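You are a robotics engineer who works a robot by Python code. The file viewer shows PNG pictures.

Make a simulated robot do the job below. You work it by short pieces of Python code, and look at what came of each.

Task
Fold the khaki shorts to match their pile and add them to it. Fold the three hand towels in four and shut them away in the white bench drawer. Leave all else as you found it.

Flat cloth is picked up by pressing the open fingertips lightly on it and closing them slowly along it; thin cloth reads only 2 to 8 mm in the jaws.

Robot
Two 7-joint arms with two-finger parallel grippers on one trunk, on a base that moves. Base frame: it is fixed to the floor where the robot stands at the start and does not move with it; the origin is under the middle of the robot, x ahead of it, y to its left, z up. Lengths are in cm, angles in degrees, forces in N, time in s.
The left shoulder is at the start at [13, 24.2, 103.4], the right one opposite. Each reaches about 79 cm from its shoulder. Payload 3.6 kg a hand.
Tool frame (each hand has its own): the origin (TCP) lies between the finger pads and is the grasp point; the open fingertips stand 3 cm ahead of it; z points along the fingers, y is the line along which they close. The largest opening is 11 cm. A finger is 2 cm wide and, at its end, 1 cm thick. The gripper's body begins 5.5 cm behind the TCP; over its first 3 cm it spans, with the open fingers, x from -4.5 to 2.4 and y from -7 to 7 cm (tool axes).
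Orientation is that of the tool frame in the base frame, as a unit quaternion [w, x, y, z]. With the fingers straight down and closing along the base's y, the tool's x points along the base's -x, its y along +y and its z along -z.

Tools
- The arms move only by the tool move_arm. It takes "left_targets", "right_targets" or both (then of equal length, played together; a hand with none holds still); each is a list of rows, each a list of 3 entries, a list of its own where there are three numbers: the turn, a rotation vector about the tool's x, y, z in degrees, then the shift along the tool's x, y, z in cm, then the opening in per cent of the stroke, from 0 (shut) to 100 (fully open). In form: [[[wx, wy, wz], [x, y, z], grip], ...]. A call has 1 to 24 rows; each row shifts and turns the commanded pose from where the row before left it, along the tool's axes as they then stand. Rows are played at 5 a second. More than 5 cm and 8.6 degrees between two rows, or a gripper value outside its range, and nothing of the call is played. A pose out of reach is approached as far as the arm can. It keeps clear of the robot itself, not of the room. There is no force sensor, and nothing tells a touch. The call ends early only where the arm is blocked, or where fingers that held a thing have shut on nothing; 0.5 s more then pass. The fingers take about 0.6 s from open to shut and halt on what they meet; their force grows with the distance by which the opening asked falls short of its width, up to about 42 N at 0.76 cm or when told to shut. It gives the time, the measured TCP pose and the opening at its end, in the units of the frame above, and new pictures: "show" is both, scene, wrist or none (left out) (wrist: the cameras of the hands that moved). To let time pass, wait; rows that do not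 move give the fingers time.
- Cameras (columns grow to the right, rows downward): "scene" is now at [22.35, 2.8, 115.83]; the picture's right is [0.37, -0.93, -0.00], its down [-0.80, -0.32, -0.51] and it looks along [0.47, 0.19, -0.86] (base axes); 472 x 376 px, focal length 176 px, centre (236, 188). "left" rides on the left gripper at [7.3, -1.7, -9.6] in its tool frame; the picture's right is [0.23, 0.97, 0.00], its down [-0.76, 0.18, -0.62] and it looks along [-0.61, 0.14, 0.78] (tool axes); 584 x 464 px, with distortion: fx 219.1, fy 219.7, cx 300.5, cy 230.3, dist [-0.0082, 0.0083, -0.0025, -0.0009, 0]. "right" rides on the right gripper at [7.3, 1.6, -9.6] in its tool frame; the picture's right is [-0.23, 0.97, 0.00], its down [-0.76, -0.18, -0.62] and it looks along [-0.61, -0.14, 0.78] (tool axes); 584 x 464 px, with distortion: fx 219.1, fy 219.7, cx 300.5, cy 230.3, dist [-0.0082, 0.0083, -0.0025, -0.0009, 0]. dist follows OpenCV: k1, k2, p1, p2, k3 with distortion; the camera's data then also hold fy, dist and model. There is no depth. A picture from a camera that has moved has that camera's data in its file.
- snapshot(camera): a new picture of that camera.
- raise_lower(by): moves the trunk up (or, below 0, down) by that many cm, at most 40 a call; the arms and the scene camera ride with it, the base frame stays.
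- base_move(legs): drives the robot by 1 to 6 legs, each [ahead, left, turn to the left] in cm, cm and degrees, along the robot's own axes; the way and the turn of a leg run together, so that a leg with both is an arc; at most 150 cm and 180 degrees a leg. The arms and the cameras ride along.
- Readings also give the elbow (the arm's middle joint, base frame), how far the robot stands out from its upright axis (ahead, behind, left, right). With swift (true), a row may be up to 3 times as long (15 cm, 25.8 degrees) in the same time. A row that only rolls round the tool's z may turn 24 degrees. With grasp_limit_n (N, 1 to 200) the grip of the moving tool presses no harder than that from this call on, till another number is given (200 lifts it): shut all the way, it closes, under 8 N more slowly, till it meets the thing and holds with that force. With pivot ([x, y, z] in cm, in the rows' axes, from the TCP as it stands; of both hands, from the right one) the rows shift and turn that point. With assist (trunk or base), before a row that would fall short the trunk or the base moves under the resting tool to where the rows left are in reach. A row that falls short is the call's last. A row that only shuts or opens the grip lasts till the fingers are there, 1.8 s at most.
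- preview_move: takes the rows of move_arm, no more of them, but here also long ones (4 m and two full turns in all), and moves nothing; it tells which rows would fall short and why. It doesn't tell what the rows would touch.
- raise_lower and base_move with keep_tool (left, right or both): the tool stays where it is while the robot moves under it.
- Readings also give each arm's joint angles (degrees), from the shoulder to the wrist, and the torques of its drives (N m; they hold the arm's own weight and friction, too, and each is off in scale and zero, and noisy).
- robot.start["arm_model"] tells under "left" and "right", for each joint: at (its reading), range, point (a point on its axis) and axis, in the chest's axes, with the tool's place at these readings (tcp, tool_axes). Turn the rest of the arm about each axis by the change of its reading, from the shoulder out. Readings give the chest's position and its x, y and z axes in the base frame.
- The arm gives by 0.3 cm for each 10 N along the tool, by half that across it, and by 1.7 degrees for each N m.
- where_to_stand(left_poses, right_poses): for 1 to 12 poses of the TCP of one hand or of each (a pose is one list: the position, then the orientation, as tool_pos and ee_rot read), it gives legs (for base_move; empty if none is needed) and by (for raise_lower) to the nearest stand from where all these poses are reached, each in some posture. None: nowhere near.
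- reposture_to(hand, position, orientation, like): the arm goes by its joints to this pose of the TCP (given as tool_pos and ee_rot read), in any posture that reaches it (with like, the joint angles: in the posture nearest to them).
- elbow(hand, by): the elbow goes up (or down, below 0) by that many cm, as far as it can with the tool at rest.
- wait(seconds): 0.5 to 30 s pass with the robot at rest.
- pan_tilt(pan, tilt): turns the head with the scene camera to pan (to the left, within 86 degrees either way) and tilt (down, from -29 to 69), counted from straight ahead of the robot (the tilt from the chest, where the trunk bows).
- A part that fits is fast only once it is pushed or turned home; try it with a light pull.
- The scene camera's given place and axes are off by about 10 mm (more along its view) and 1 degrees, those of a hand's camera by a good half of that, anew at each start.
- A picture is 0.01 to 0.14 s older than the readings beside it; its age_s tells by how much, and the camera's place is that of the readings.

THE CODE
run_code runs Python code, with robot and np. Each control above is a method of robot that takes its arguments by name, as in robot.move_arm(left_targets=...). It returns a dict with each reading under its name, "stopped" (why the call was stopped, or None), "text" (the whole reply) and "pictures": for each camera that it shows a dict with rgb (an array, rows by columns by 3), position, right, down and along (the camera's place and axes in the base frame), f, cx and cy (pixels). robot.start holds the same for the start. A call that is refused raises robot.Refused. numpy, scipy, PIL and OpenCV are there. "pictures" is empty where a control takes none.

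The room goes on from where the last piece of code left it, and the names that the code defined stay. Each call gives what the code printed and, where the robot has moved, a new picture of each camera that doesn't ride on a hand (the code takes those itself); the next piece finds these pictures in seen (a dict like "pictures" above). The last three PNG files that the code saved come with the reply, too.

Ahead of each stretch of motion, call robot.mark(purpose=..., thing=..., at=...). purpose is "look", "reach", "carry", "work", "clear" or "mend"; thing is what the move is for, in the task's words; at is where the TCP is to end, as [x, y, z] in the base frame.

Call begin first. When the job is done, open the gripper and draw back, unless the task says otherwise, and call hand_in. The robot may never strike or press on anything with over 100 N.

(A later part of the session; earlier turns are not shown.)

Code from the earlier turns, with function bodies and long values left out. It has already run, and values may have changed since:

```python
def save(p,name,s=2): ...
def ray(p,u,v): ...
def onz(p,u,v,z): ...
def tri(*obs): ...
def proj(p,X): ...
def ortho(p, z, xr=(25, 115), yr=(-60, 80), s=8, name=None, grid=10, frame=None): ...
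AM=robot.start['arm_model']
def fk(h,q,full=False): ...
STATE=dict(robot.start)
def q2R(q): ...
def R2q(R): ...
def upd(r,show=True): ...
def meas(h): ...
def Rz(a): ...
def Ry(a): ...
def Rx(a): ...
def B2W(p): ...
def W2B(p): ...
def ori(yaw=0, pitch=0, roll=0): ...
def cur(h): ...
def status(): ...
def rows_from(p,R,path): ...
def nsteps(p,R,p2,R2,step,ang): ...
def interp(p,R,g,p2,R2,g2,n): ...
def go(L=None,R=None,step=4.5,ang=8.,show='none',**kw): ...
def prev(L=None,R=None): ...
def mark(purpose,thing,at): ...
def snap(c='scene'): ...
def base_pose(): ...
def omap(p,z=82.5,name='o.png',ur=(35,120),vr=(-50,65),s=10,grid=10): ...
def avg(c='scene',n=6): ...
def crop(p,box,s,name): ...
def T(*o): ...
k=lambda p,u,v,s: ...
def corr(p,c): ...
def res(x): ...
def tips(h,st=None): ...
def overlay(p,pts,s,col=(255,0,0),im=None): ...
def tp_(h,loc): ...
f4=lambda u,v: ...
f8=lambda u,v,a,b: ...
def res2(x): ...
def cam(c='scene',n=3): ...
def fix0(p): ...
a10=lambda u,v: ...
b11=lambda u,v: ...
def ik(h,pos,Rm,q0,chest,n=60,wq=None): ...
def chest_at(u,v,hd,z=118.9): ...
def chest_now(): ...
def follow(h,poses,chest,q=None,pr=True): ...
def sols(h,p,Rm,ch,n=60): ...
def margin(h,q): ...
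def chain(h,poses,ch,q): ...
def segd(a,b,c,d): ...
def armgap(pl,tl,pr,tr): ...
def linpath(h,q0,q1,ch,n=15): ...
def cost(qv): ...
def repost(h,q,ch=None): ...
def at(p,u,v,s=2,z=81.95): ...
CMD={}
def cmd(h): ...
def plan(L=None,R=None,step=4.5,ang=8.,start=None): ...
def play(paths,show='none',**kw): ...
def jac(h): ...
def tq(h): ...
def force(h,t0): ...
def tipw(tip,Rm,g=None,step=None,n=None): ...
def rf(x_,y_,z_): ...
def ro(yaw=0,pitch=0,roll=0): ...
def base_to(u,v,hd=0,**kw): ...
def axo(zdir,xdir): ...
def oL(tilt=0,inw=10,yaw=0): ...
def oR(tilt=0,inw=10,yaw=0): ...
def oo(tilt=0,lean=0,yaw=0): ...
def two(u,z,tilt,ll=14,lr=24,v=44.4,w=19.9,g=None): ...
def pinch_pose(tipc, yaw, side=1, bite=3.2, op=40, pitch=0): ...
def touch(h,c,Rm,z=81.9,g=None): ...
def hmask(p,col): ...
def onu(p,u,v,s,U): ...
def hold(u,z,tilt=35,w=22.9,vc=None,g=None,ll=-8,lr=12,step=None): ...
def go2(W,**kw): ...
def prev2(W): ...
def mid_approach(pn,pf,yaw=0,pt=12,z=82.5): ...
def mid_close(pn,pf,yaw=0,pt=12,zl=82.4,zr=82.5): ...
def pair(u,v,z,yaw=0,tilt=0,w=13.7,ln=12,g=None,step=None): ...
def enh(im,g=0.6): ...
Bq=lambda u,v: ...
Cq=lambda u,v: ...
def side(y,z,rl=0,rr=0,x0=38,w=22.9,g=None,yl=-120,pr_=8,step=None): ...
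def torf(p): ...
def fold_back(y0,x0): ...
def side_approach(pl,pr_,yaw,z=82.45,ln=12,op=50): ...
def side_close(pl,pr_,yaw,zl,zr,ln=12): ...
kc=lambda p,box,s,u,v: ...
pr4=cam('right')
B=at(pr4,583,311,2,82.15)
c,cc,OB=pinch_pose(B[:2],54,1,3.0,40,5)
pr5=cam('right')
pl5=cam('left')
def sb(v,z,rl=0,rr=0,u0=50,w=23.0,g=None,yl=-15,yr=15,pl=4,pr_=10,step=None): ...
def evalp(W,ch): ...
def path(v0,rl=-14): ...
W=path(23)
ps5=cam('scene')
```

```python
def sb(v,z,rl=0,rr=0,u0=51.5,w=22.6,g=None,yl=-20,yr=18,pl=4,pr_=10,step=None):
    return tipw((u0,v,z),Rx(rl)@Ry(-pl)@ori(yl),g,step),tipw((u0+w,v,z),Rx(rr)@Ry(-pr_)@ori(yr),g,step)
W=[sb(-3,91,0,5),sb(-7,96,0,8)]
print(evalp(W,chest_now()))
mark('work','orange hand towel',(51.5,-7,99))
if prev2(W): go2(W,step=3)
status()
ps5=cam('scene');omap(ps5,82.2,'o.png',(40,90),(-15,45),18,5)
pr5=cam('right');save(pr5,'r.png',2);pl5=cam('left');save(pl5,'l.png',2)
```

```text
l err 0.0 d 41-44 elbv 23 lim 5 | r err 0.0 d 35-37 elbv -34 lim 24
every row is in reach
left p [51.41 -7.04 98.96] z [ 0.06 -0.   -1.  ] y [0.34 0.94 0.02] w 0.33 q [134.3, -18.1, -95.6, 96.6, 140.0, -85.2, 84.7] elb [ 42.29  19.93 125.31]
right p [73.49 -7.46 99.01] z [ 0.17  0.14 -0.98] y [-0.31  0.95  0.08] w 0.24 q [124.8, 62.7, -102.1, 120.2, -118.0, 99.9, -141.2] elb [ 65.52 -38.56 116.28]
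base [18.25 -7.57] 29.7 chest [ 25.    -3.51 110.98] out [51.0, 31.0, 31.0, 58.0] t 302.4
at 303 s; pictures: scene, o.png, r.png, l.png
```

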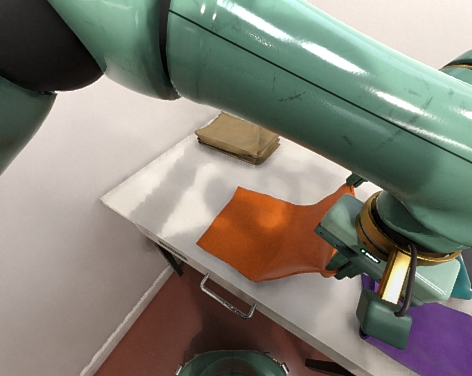

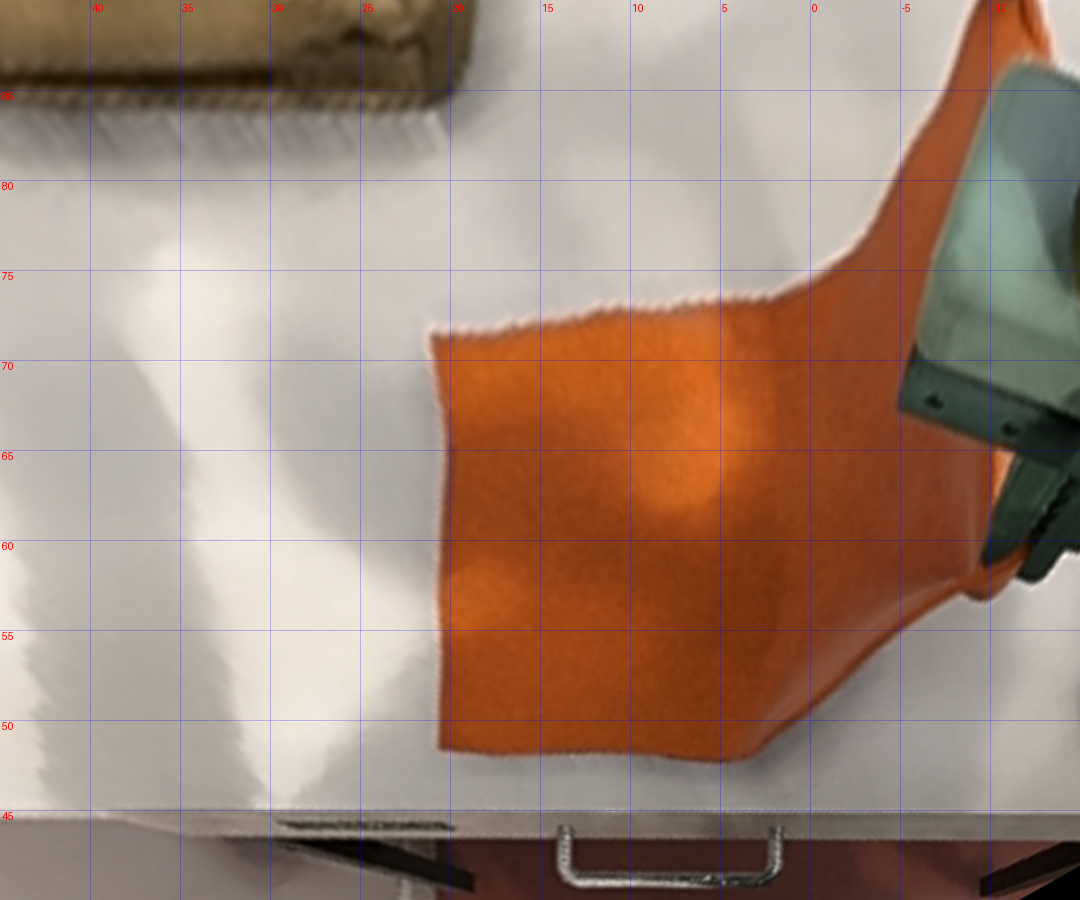

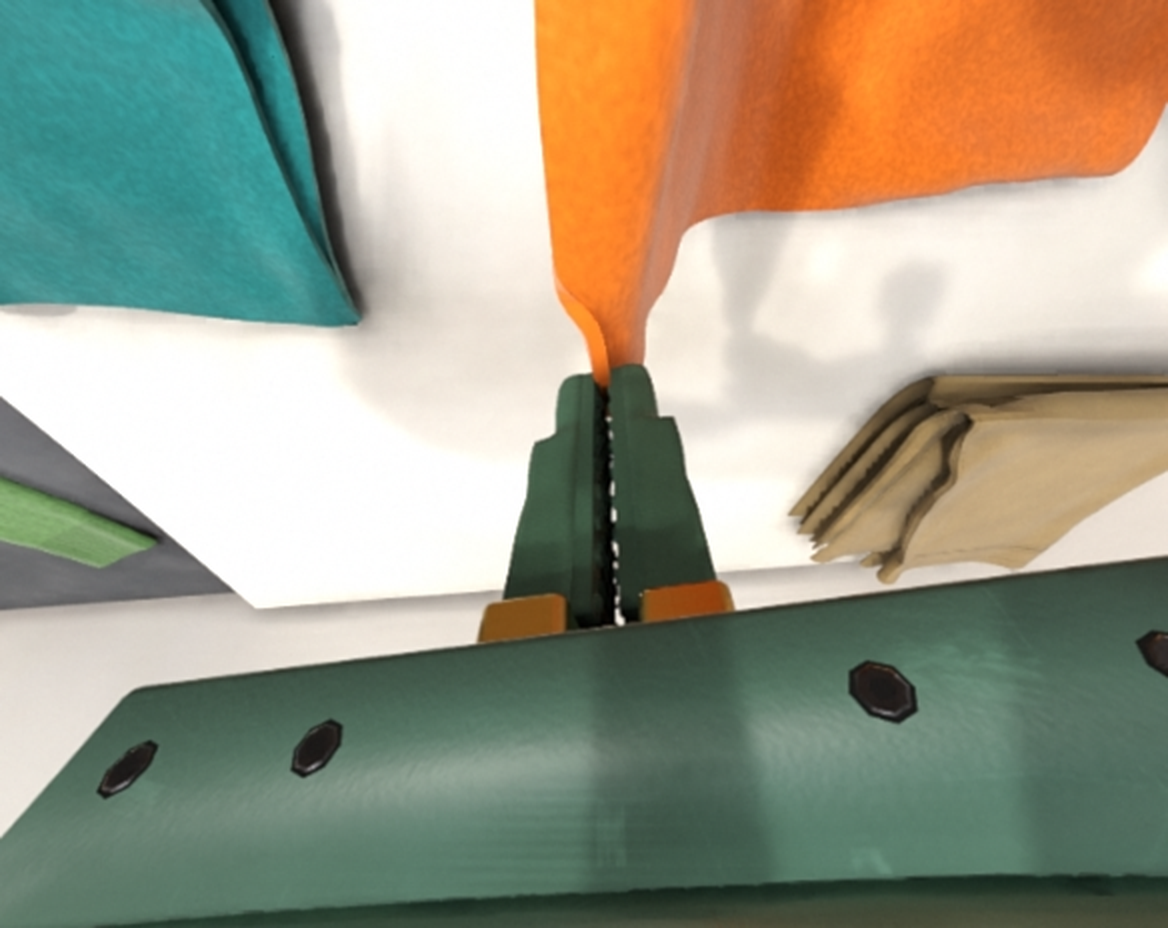

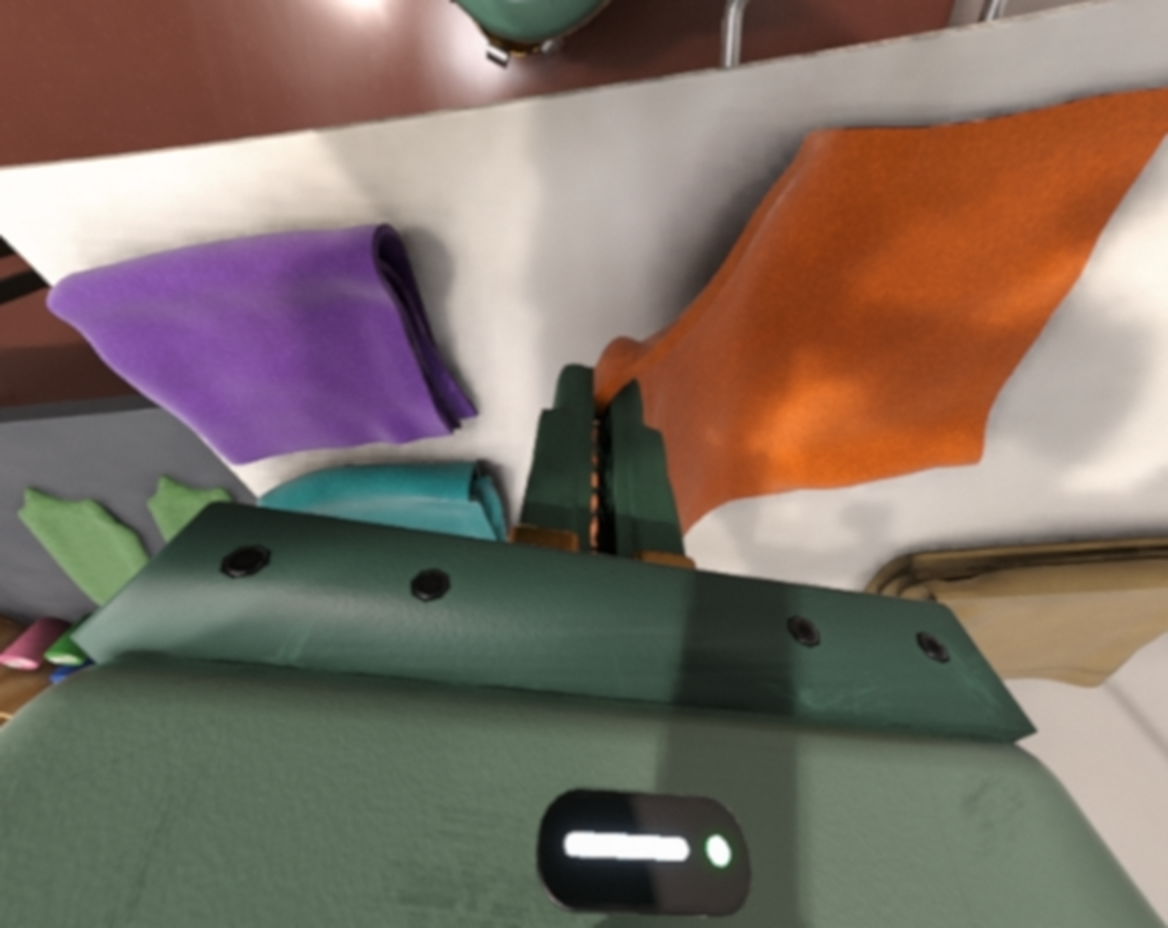

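```python
pr5=cam('right',5);pl5=cam('left',5);ps5=cam('scene',6)
enh(crop(pr5,(464,30,584,120),9,'c1.png'),0.9).save('c1.png')
enh(crop(pl5,(420,160,540,250),9,'c2.png'),0.8).save('c2.png')
enh(crop(ps5,(215,170,295,230),13,'c3.png'),0.8).save('c3.png')
print(T(k(pr5,1125,170,2),k(pl5,981,461,2),k(ps5,238.5,186.5,1)))
```

```text
(array([70.27, 20.52, 83.19]), [0.35, 0.4, 0.27])
at 303 s; pictures: c1.png, c2.png, c3.png
```

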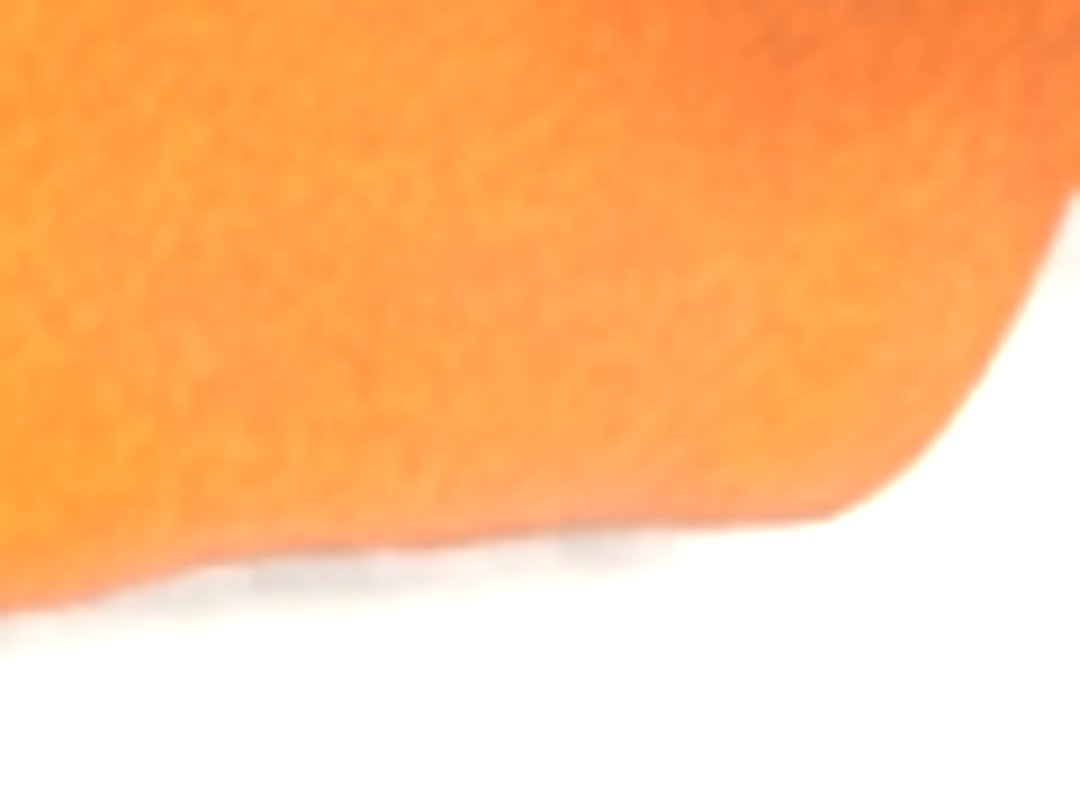

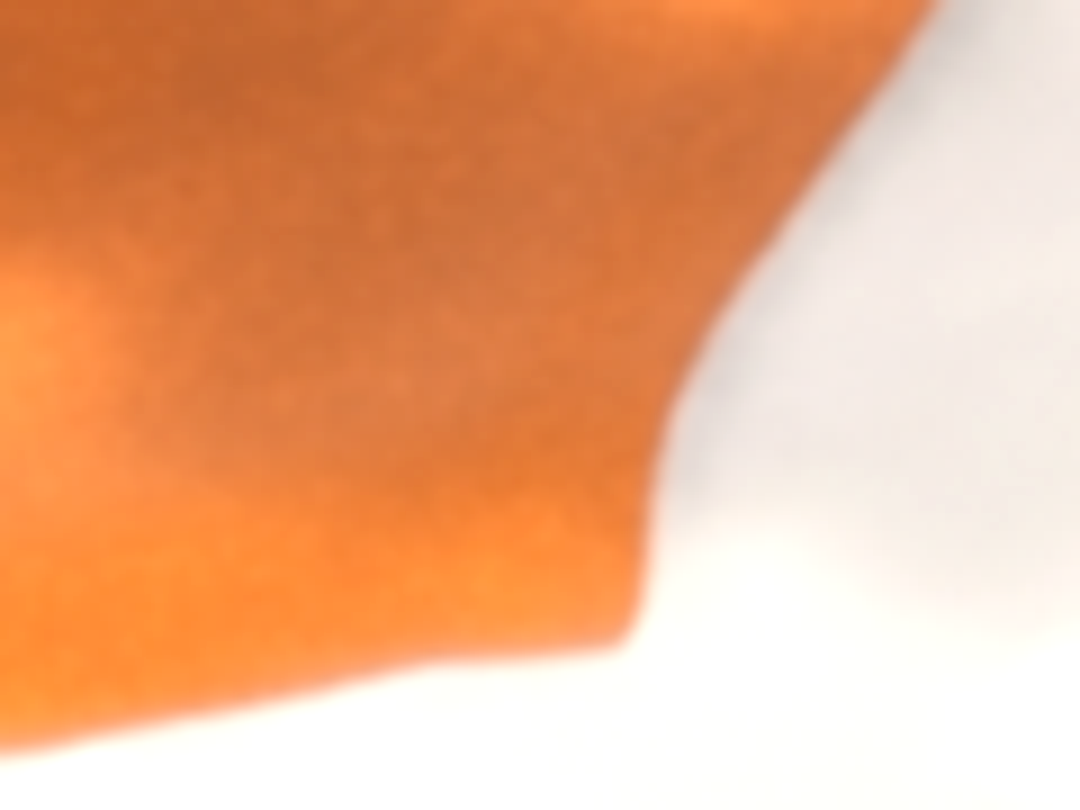

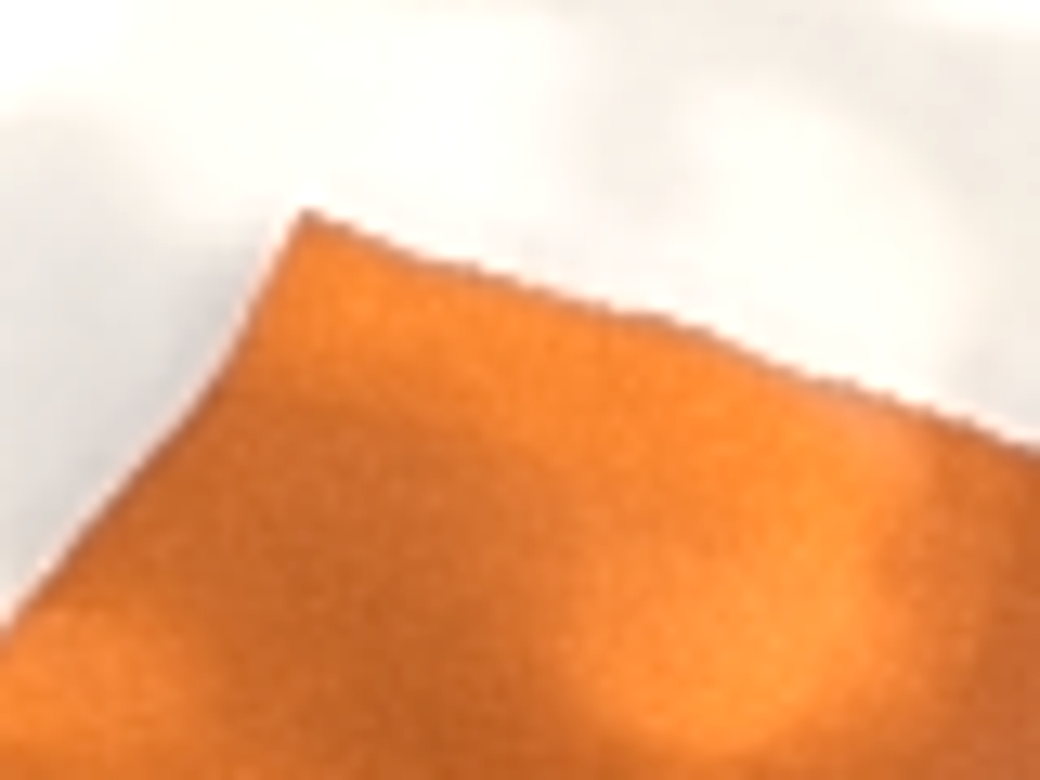

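```python
def hangpath(v0): return [sb(v0-17,106,0,10,pl=8,pr_=14),sb(v0-6,116,8,18,pl=10,pr_=16),sb(v0,121.5,10,20,pl=10,pr_=16)]
def laypath(v0): return [sb(v0-1,117,10,20,pl=10,pr_=16),sb(v0-8,110,10,18,pl=9,pr_=14),sb(v0-17,103.5,6,12,pl=6),sb(v0-26,99,0,8)]
for z in (111,116,121):
    ch=chest_at(18.25,-7.57,29.7,z)
    print(z,'hang',evalp(hangpath(19),ch));print('   lay',evalp(hangpath(19)+laypath(19),ch));print('   fold',evalp(path(19)[1:],ch))
W=hangpath(19)+laypath(19)
follow('left',[w[0][:2] for w in W],chest_now());follow('right',[w[1][:2] for w in W],chest_now())
prev2(W)
```

```text
111 hang l err 5.8 d 41-45 elbv 37 lim 2 | r err 0.0 d 40-55 elbv -14 lim 21
   lay l err 5.8 d 41-45 elbv 37 lim 2 | r err 0.0 d 35-55 elbv -14 lim 21
   fold l err 0.0 d 35-38 elbv 45 lim 23 | r err 0.0 d 39-52 elbv -10 lim 33
116 hang l err 0.0 d 40-44 elbv 35 lim 2 | r err 0.0 d 41-54 elbv -15 lim 27
   lay l err 0.0 d 39-44 elbv 36 lim 2 | r err 0.0 d 36-54 elbv -15 lim 27
   fold l err 0.0 d 37-39 elbv 43 lim 25 | r err 0.0 d 41-55 elbv -10 lim 29
121 hang l err 0.0 d 40-42 elbv 35 lim 12 | r err 0.0 d 41-54 elbv -16 lim 30
   lay l err 0.0 d 39-45 elbv 35 lim 4 | r err 0.0 d 38-54 elbv -16 lim 30
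   fold l err 0.0 d 39-42 elbv 41 lim 24 | r err 0.0 d 43-58 elbv -8 lim 23
left [ 51.08   2.   108.97] err 0.0 [142.   1. -90. 105. 149. -94.  81.] elb [ 37.  28. 130.] sh-wr 41.3
left [ 50.98  12.59 118.93] err 0.7 [ 144.   14.  -83.   99.  162. -123.   82.] elb [ 32.  34. 131.] sh-wr 43.3
left [ 50.98  18.49 124.41] err 5.6 [ 151.   24.  -86.   92.  162. -128.   70.] elb [ 27.  37. 133.] sh-wr 45.8
left [ 50.98  17.49 119.91] err 1.2 [ 148.   21.  -89.  100.  162. -123.   73.] elb [ 29.  36. 132.] sh-wr 43.2
left [ 51.03  10.49 112.92] err 0.0 [ 144.   10.  -89.  106.  155. -113.   81.] elb [ 34.  32. 131.] sh-wr 40.9
left [ 51.19   1.69 106.47] err 0.0 [ 138.   -4.  -89.  103.  148. -103.   87.] elb [ 39.  27. 128.] sh-wr 42.0
left [ 51.29  -7.   101.99] err 0.0 [132. -17. -89.  95. 142. -95.  90.] elb [ 43.  21. 125.] sh-wr 44.7
right [ 73.37   1.49 108.87] err 0.0 [ 132.   45.  -97.  106. -114.  107. -140.] elb [ 67. -30. 122.] sh-wr 40.7
right [ 73.27  12.11 118.74] err 0.0 [ 136.   26.  -92.   82. -112.  107. -142.] elb [ 65. -21. 127.] sh-wr 49.2
right [ 73.27  18.01 124.21] err 0.0 [ 140.   11.  -92.   58. -110.  110. -151.] elb [ 62. -14. 129.] sh-wr 55.3
right [ 73.27  17.01 119.71] err 0.0 [ 135.   17.  -91.   71. -111.  105. -143.] elb [ 64. -16. 127.] sh-wr 52.3
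right [ 73.37  10.1  112.77] err 0.0 [ 130.   32.  -91.   93. -113.  102. -136.] elb [ 67. -24. 123.] sh-wr 45.6
right [ 73.58   1.39 106.39] err 0.0 [ 127.   47.  -95.  107. -113.  103. -139.] elb [ 68. -31. 120.] sh-wr 40.6
right [ 73.58  -7.41 101.93] err 0.0 [ 128.   62. -100.  118. -116.  104. -144.] elb [ 65. -38. 117.] sh-wr 35.8
left hand would fall short: row 3 (row 3: joint 5 at its end (1 is at the shoulder); short by 6.9 cm and 2.0 degrees; another posture of the arm reaches the last pose; with assist the robot looks for a place from which the rows are in reach)
at 303 s; pictures: scene
```

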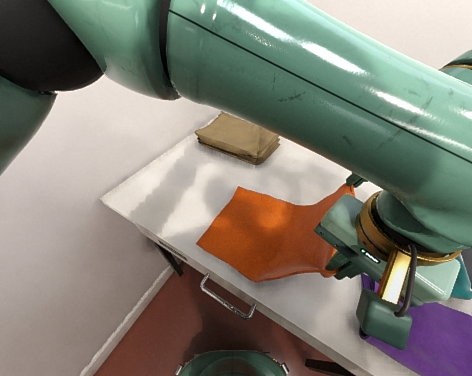

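```python
mark('work','orange hand towel',(51,18,124))
go2([sb(3,101,0,10,pl=6,pr_=12)])
upd(robot.raise_lower(by=10));CMD.clear()
W=[sb(13,117,4,18,pl=10,pr_=16),sb(19,122,4,20,pl=10,pr_=16)]
if prev2(W): go2(W,step=3.5)
status()
ps6=cam('scene');save(ps6,'s.png',3)
pr6=cam('right');save(pr6,'r.png',2);pl6=cam('left');save(pl6,'l.png',2)
```

```text
every row is in reach
left p [ 50.95  18.83 125.13] z [ 0.17  0.07 -0.98] y [0.34 0.93 0.12] w 0.33 q [140.6, 23.7, -99.1, 100.8, 154.3, -106.4, 58.1] elb [ 25.68  36.23 140.9 ]
right p [ 73.18  17.99 124.8 ] z [ 0.27  0.33 -0.9 ] y [-0.3   0.92  0.25] w 0.24 q [124.4, 14.1, -94.6, 65.9, -109.6, 97.2, -142.2] elb [ 61.95 -15.64 134.71]
base [18.25 -7.57] 29.7 chest [ 21.92  -5.25 121.07] out [63.0, 31.0, 40.0, 36.0] t 307.8
at 309 s; pictures: scene, s.png, r.png, l.png
```

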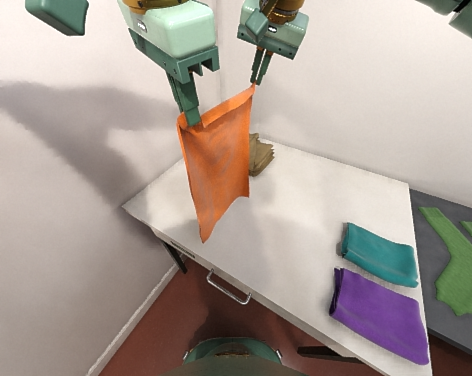

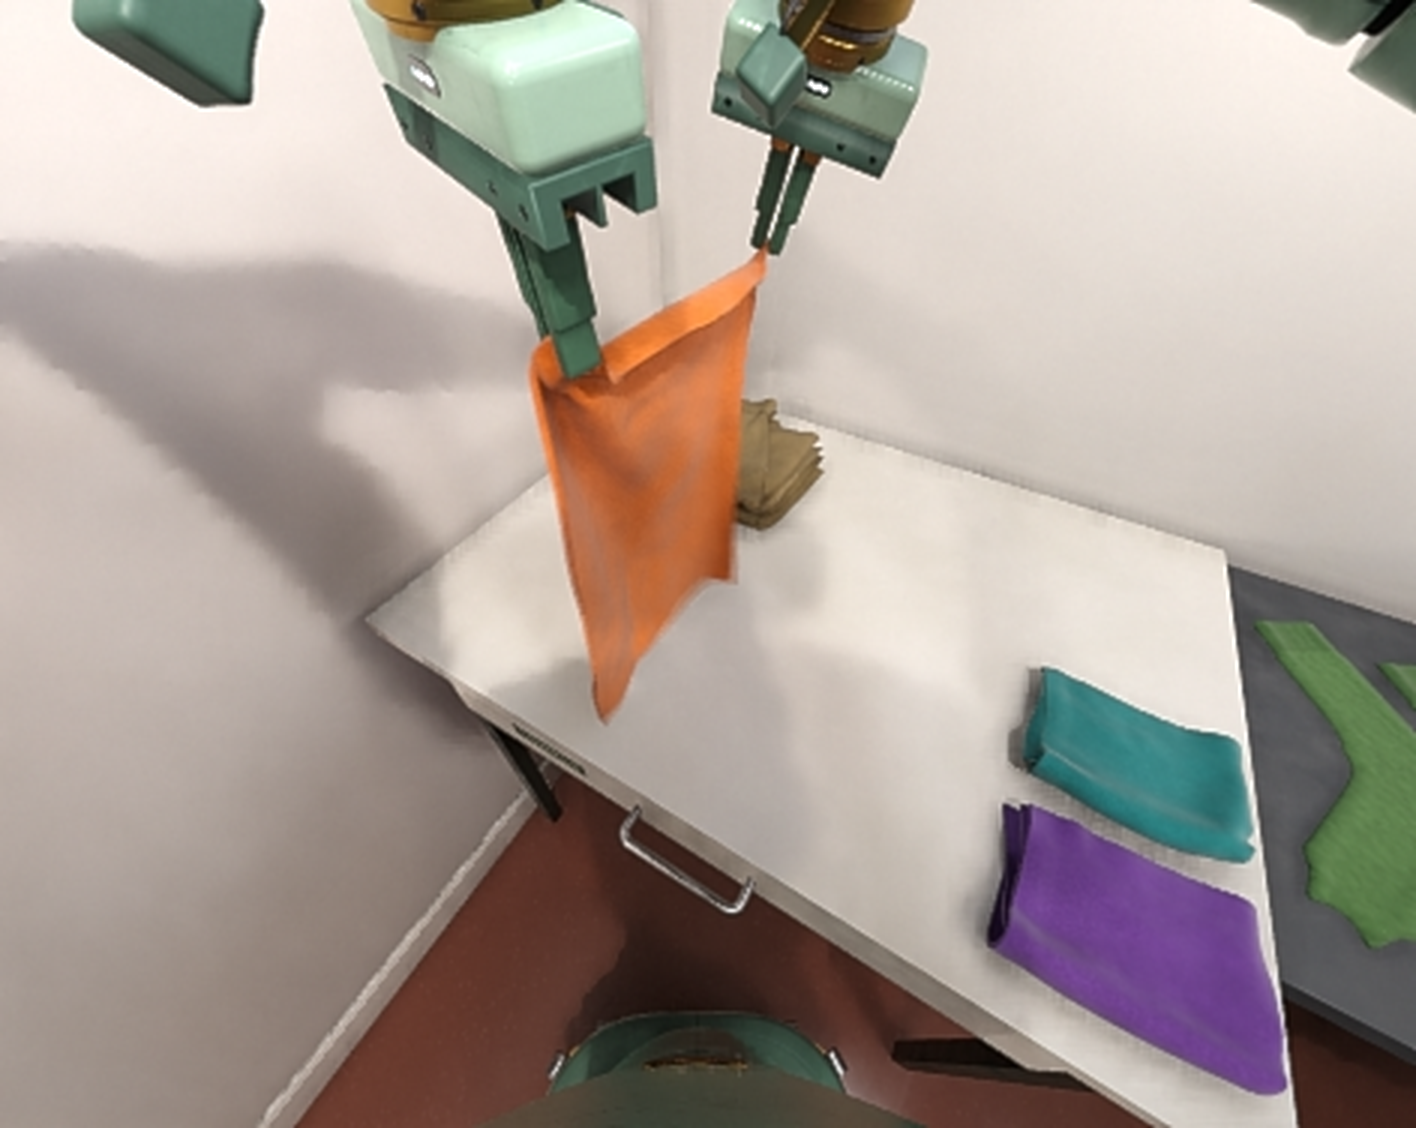

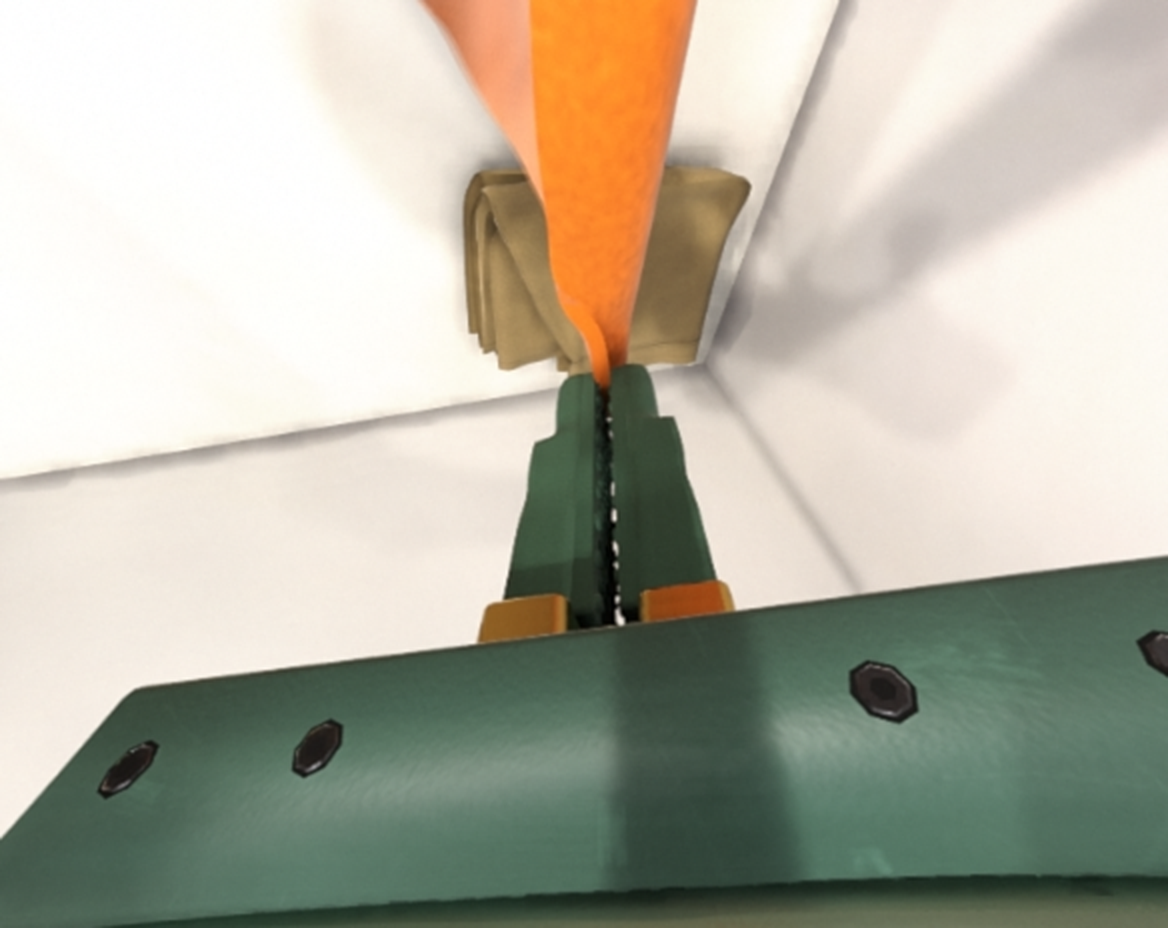

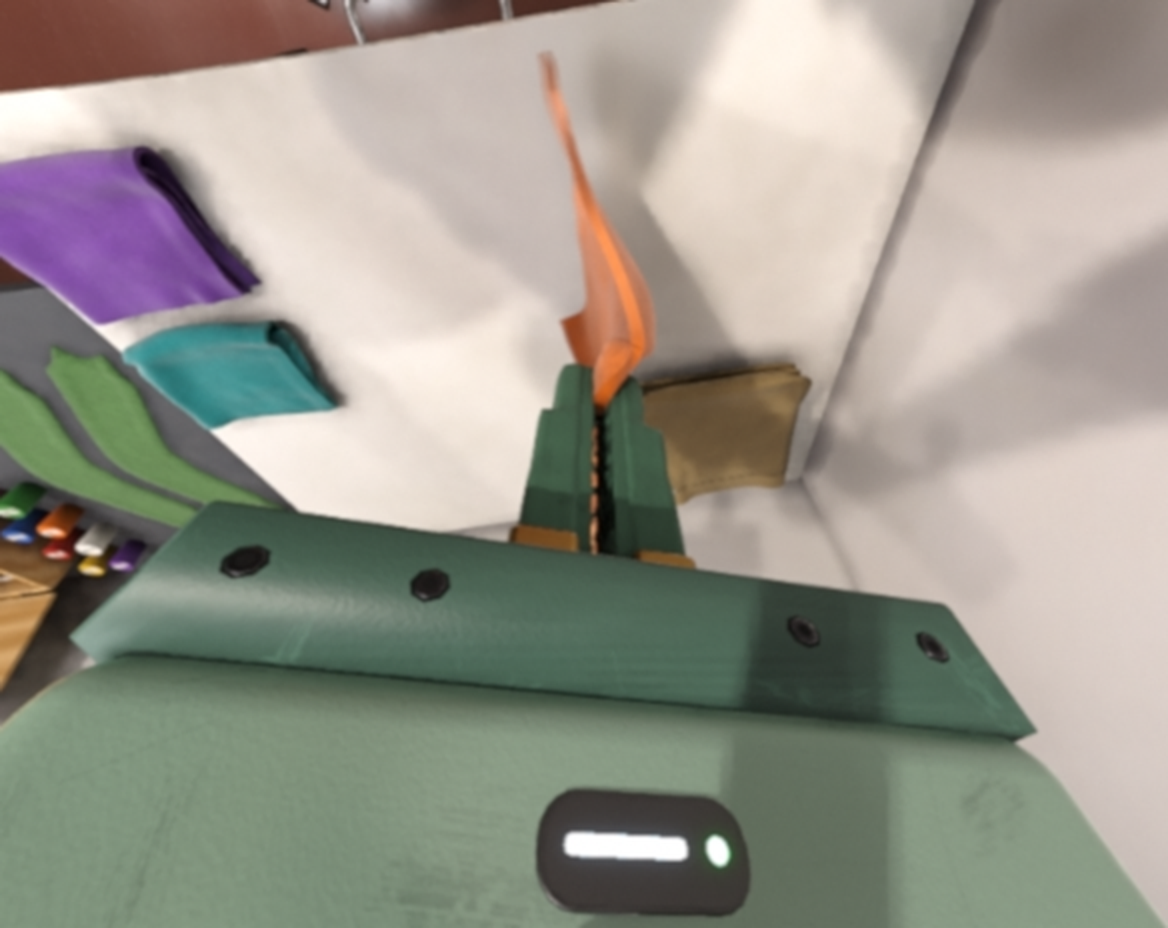

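```python
print(T(k(ps6,605,722,3),k(pl6,546,52,2)),T(k(ps6,735,582,3),k(pl6,562,322,2)))
W=[sb(18,119.5,4,20,pl=10,pr_=16),sb(12,116.3,4,19,pl=10,pr_=16),sb(5,110.5,4,16,pl=9,pr_=14),sb(-2,104.5,2,12,pl=6),sb(-7.5,99.5,-2,8)]
print(evalp(W,chest_now()))
mark('work','orange hand towel',(51.5,-7.5,102.5))
if prev2(W): go2(W,step=3.5)
status()
ps7=cam('scene');omap(ps7,82.2,'o.png',(40,90),(-15,45),18,5)
pr7=cam('right');save(pr7,'r.png',2);pl7=cam('left');save(pl7,'l.png',2)
```

```text
(array([46.52, 18.56, 90.02]), [0.13, 0.13]) (array([67.16, 15.85, 90.57]), [0.09, 0.09])
l err 0.0 d 40-45 elbv 36 lim 4 | r err 0.0 d 38-52 elbv -17 lim 30
every row is in reach
left p [ 51.28  -7.4  102.64] z [ 0.07 -0.03 -1.  ] y [ 0.34  0.94 -0.  ] w 0.33 q [121.2, -19.1, -104.6, 94.5, 130.3, -76.5, 79.1] elb [ 40.88  18.65 131.71]
right p [ 73.4   -7.9  102.47] z [ 0.17  0.14 -0.98] y [-0.31  0.95  0.08] w 0.24 q [111.6, 59.8, -107.3, 114.2, -120.0, 87.5, -138.4] elb [ 63.7  -38.58 124.52]
base [18.25 -7.56] 29.7 chest [ 21.93  -5.23 121.07] out [51.0, 31.0, 31.0, 57.0] t 312.4
at 313 s; pictures: scene, o.png, r.png, l.png
```

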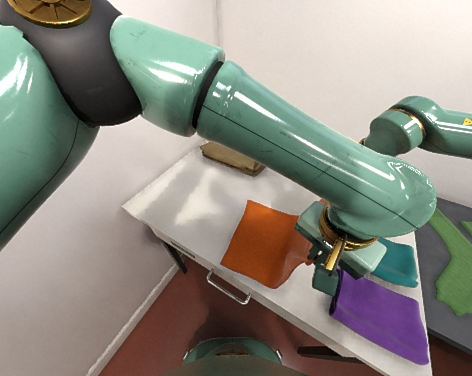

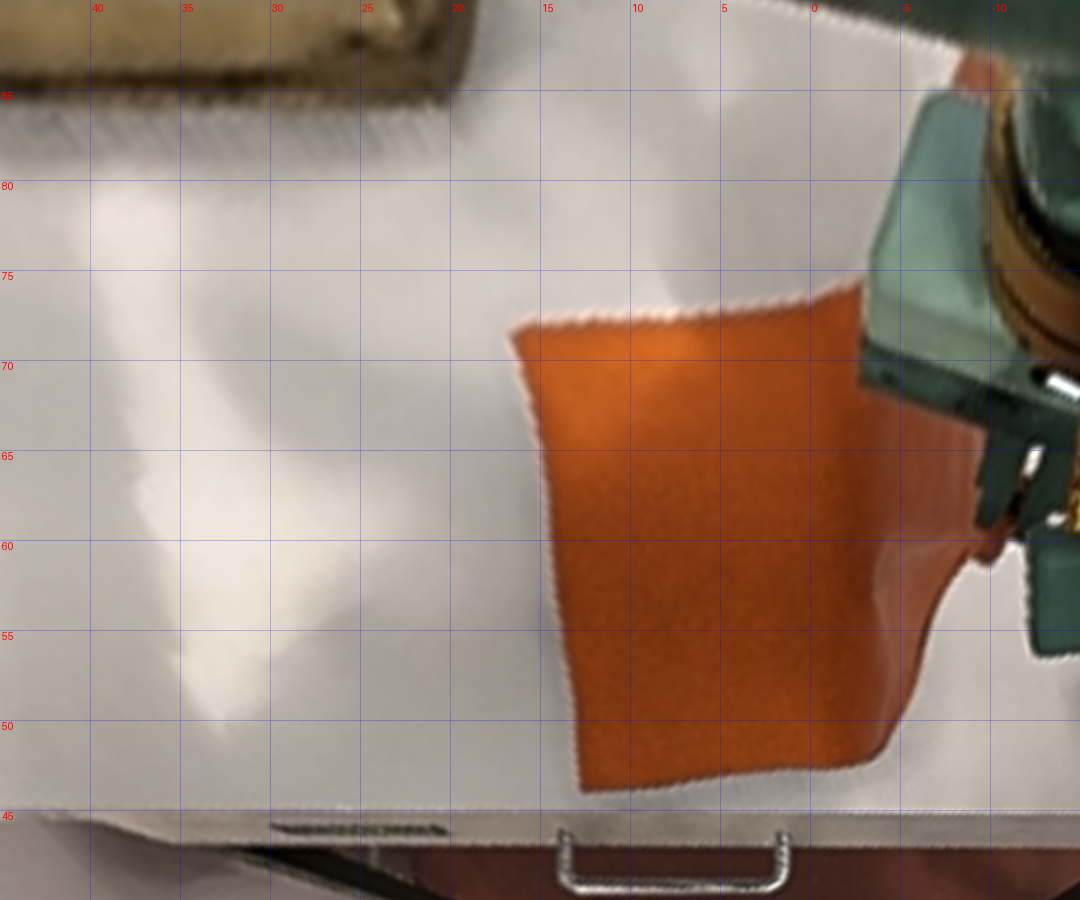

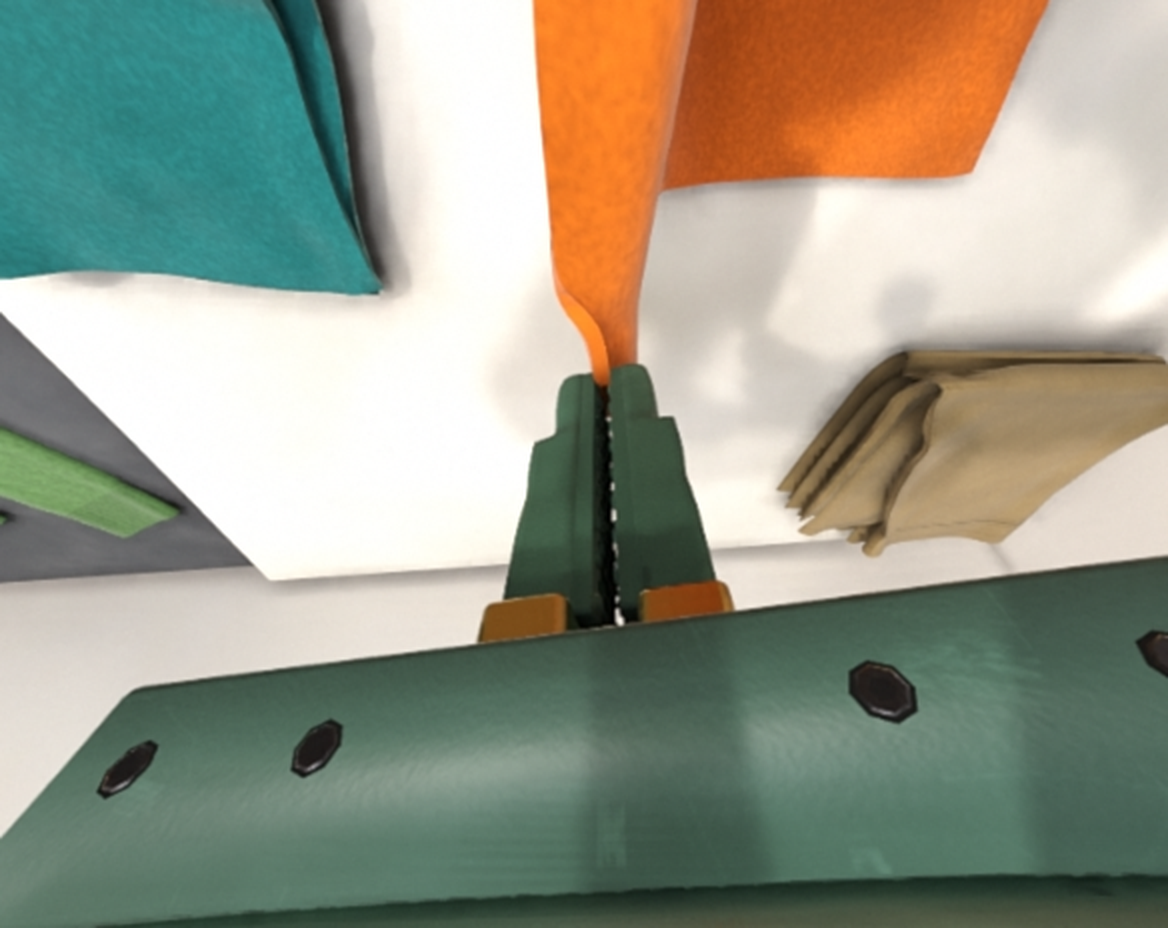

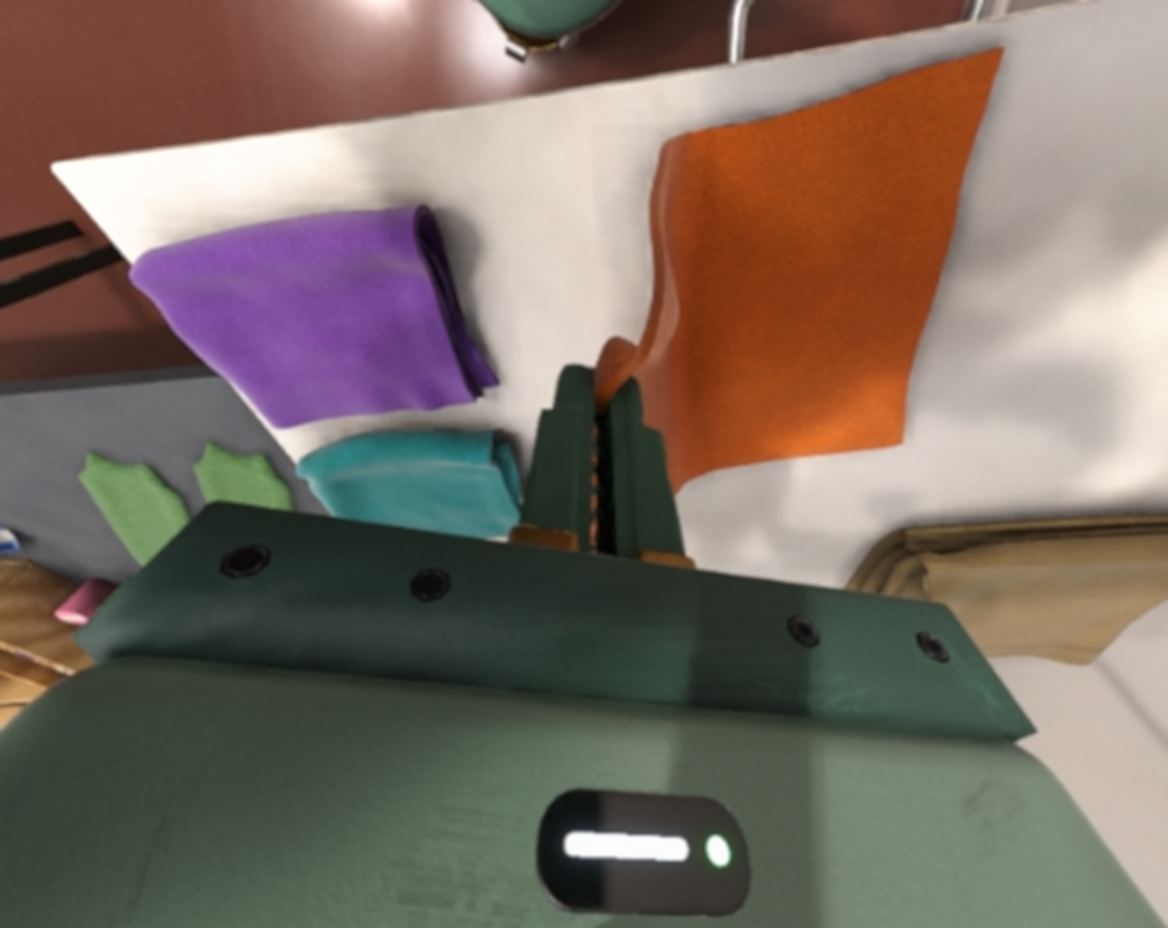

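```python
C_=at(pl7,1002,47,2,82.15);D_=(at(pr7,973,174,2,82.15)+at(pl7,902,443,2,82.15))/2
print(C_,at(pr7,973,174,2,82.15),at(pl7,902,443,2,82.15))
e_=(D_-C_);e_[2]=0;print(np.linalg.norm(e_));e_/=np.linalg.norm(e_);n_=np.array([e_[1],-e_[0],0])
PR=D_-0.6*e_+0.8*n_;PL=C_+2.7*e_+2.0*n_;PR[2]=PL[2]=0;print(PL,PR,np.linalg.norm(PR-PL))
PL=PR+(PL-PR)/np.linalg.norm(PR-PL)*22.5
def fb(d,z,rl=-14,rr=-5,g=None):
    return tipw(PL+d*n_+[0,0,z],Rx(rl)@Ry(-4)@ori(-15),g),tipw(PR+d*n_+[0,0,z],Rx(rr)@Ry(-12)@ori(22),g)
W=[fb(13,96,-14,0),fb(6.5,91),fb(2.5,86.3)]
print(evalp(W+[fb(0,83.5)],chest_now()))
mark('work','orange hand towel',PL+[0,0,86.5])
if prev2(W+[fb(0,83.5)]): go2(W,step=3)
pr8=cam('right');save(pr8,'r.png',2);pl8=cam('left');save(pl8,'l.png',2)
```

```text
[45.76 12.29 82.15] [71.92 16.8  82.15] [70.98 16.11 82.15]
26.031188068631938
[48.74 10.75  0.  ] [70.99 15.57  0.  ] 22.762840574311344
l err 0.0 d 39-40 elbv 38 lim 21 | r err 0.0 d 43-55 elbv -9 lim 26
every row is in reach
at 316 s; pictures: scene, r.png, l.png
```

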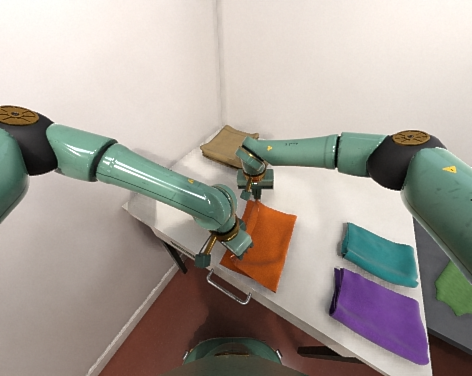

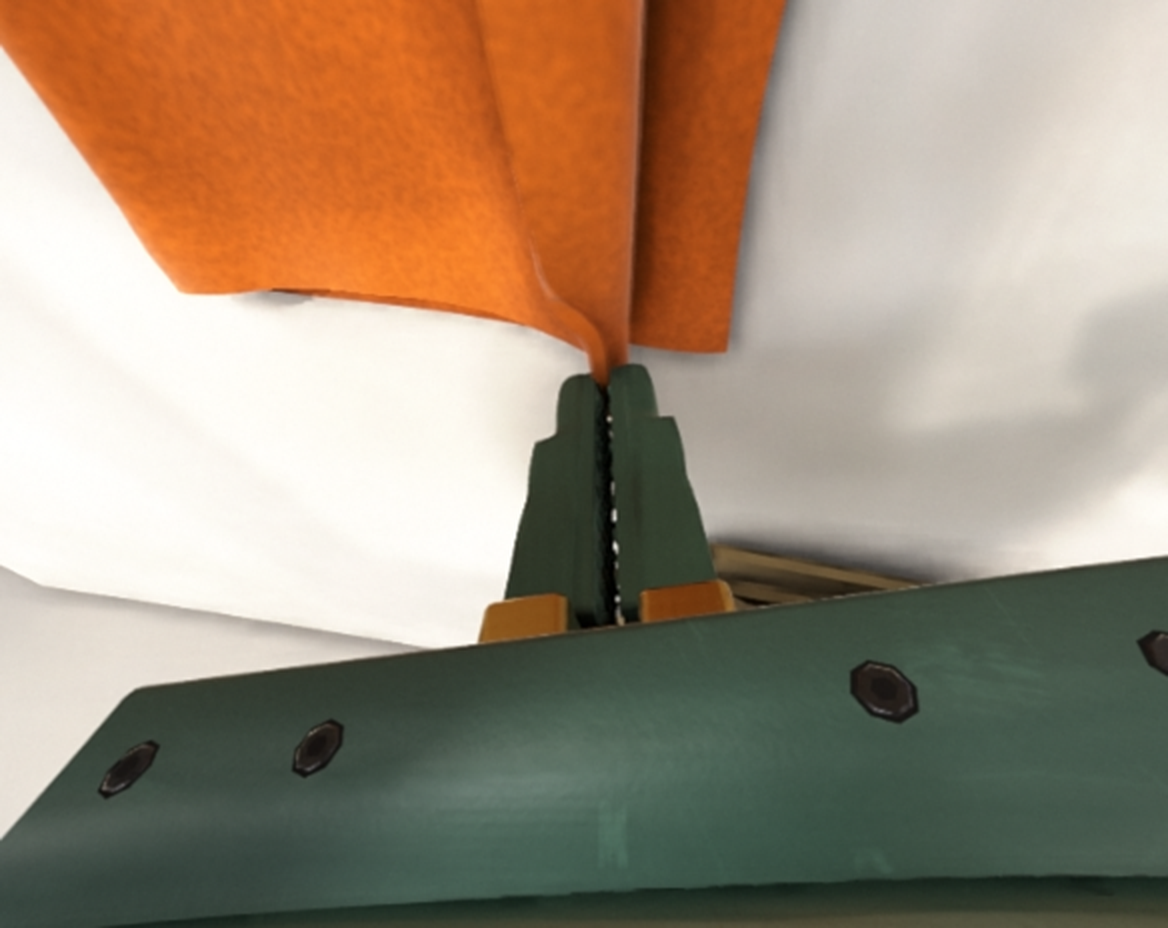

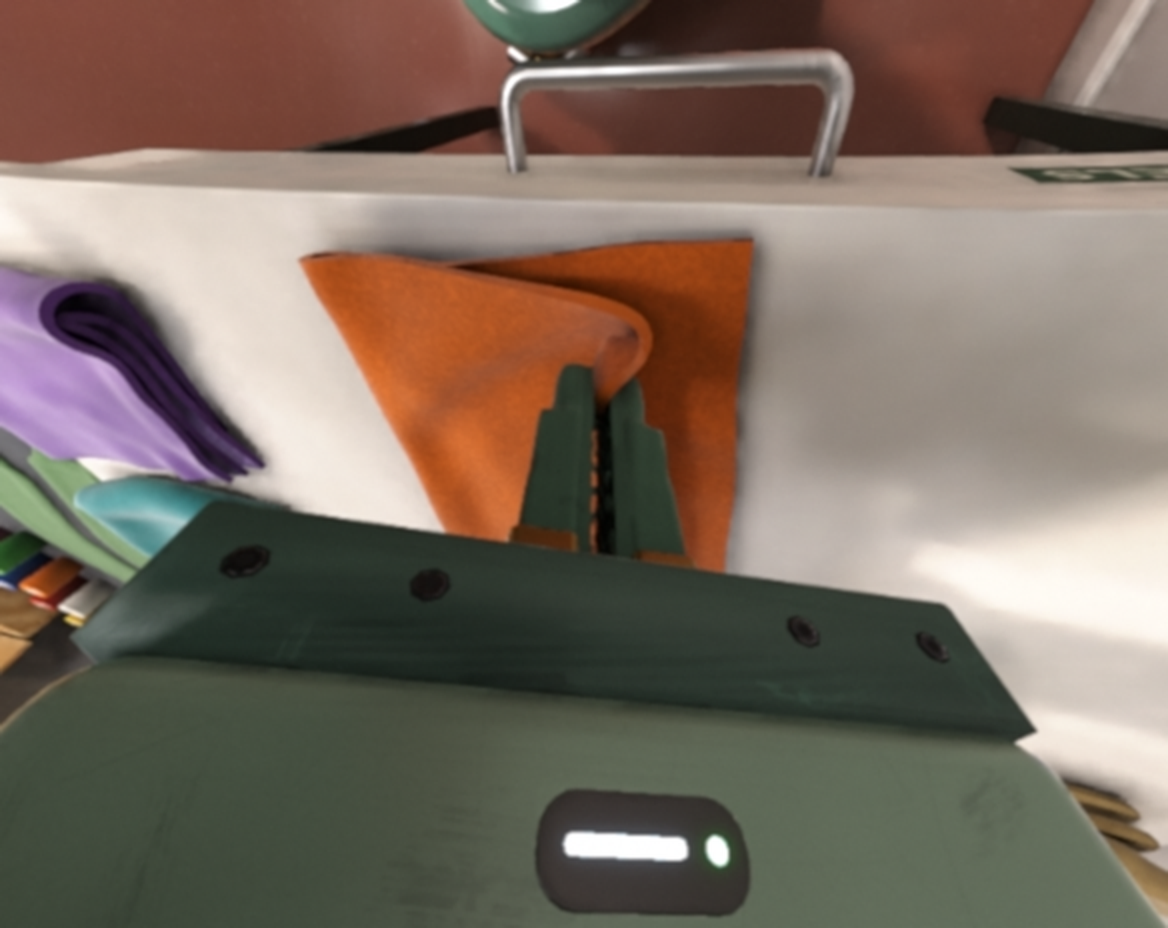

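```python
PL=C_+2.3*e_+2.0*n_;PL[2]=0;print(np.linalg.norm(PL-PR))
def fb(d,z,yl=75,rl=-10,rr=-10,pl=8,g=None,dw=0):
    return tipw(PL+d*n_+dw*e_+[0,0,z],Rx(rl)@Ry(-pl)@ori(yl),g),tipw(PR+d*n_+[0,0,z],Rx(rr)@Ry(-12)@ori(22),g)
W=[fb(1.8,86,30,dw=0.4),fb(0.8,85.2,75,dw=0.2)]
print(evalp(W+[fb(0,83.5)],chest_now()))
if prev2(W+[fb(0,83.5)]): go2(W,step=3)
status()
pr8=cam('right');save(pr8,'r.png',2);pl8=cam('left');save(pl8,'l.png',2)
ps8=cam('scene');enh(crop(ps8,(190,160,320,310),7,'c1.png'),0.8).save('c1.png')
```

```text
23.16229395950281
l err 0.0 d 37-37 elbv 37 lim 4 | r err 0.0 d 55-57 elbv -7 lim 21
every row is in reach
left p [48.21 10.46 88.28] z [ 0.14 -0.17 -0.98] y [-0.96  0.23 -0.18] w 0.33 q [101.9, 14.1, -122.5, 115.9, 87.9, -56.4, 168.2] elb [ 35.84  36.49 121.7 ]
right p [70.25 15.28 88.12] z [ 0.19 -0.17 -0.97] y [-0.37  0.9  -0.23] w 0.22 q [92.6, 0.9, -113.7, 57.3, -120.4, 91.8, -141.3] elb [ 61.4   -7.96 117.12]
base [18.25 -7.57] 29.7 chest [ 21.94  -5.25 121.07] out [61.0, 31.0, 36.0, 31.0] t 318.9
at 319 s; pictures: scene, r.png, l.png, c1.png
```

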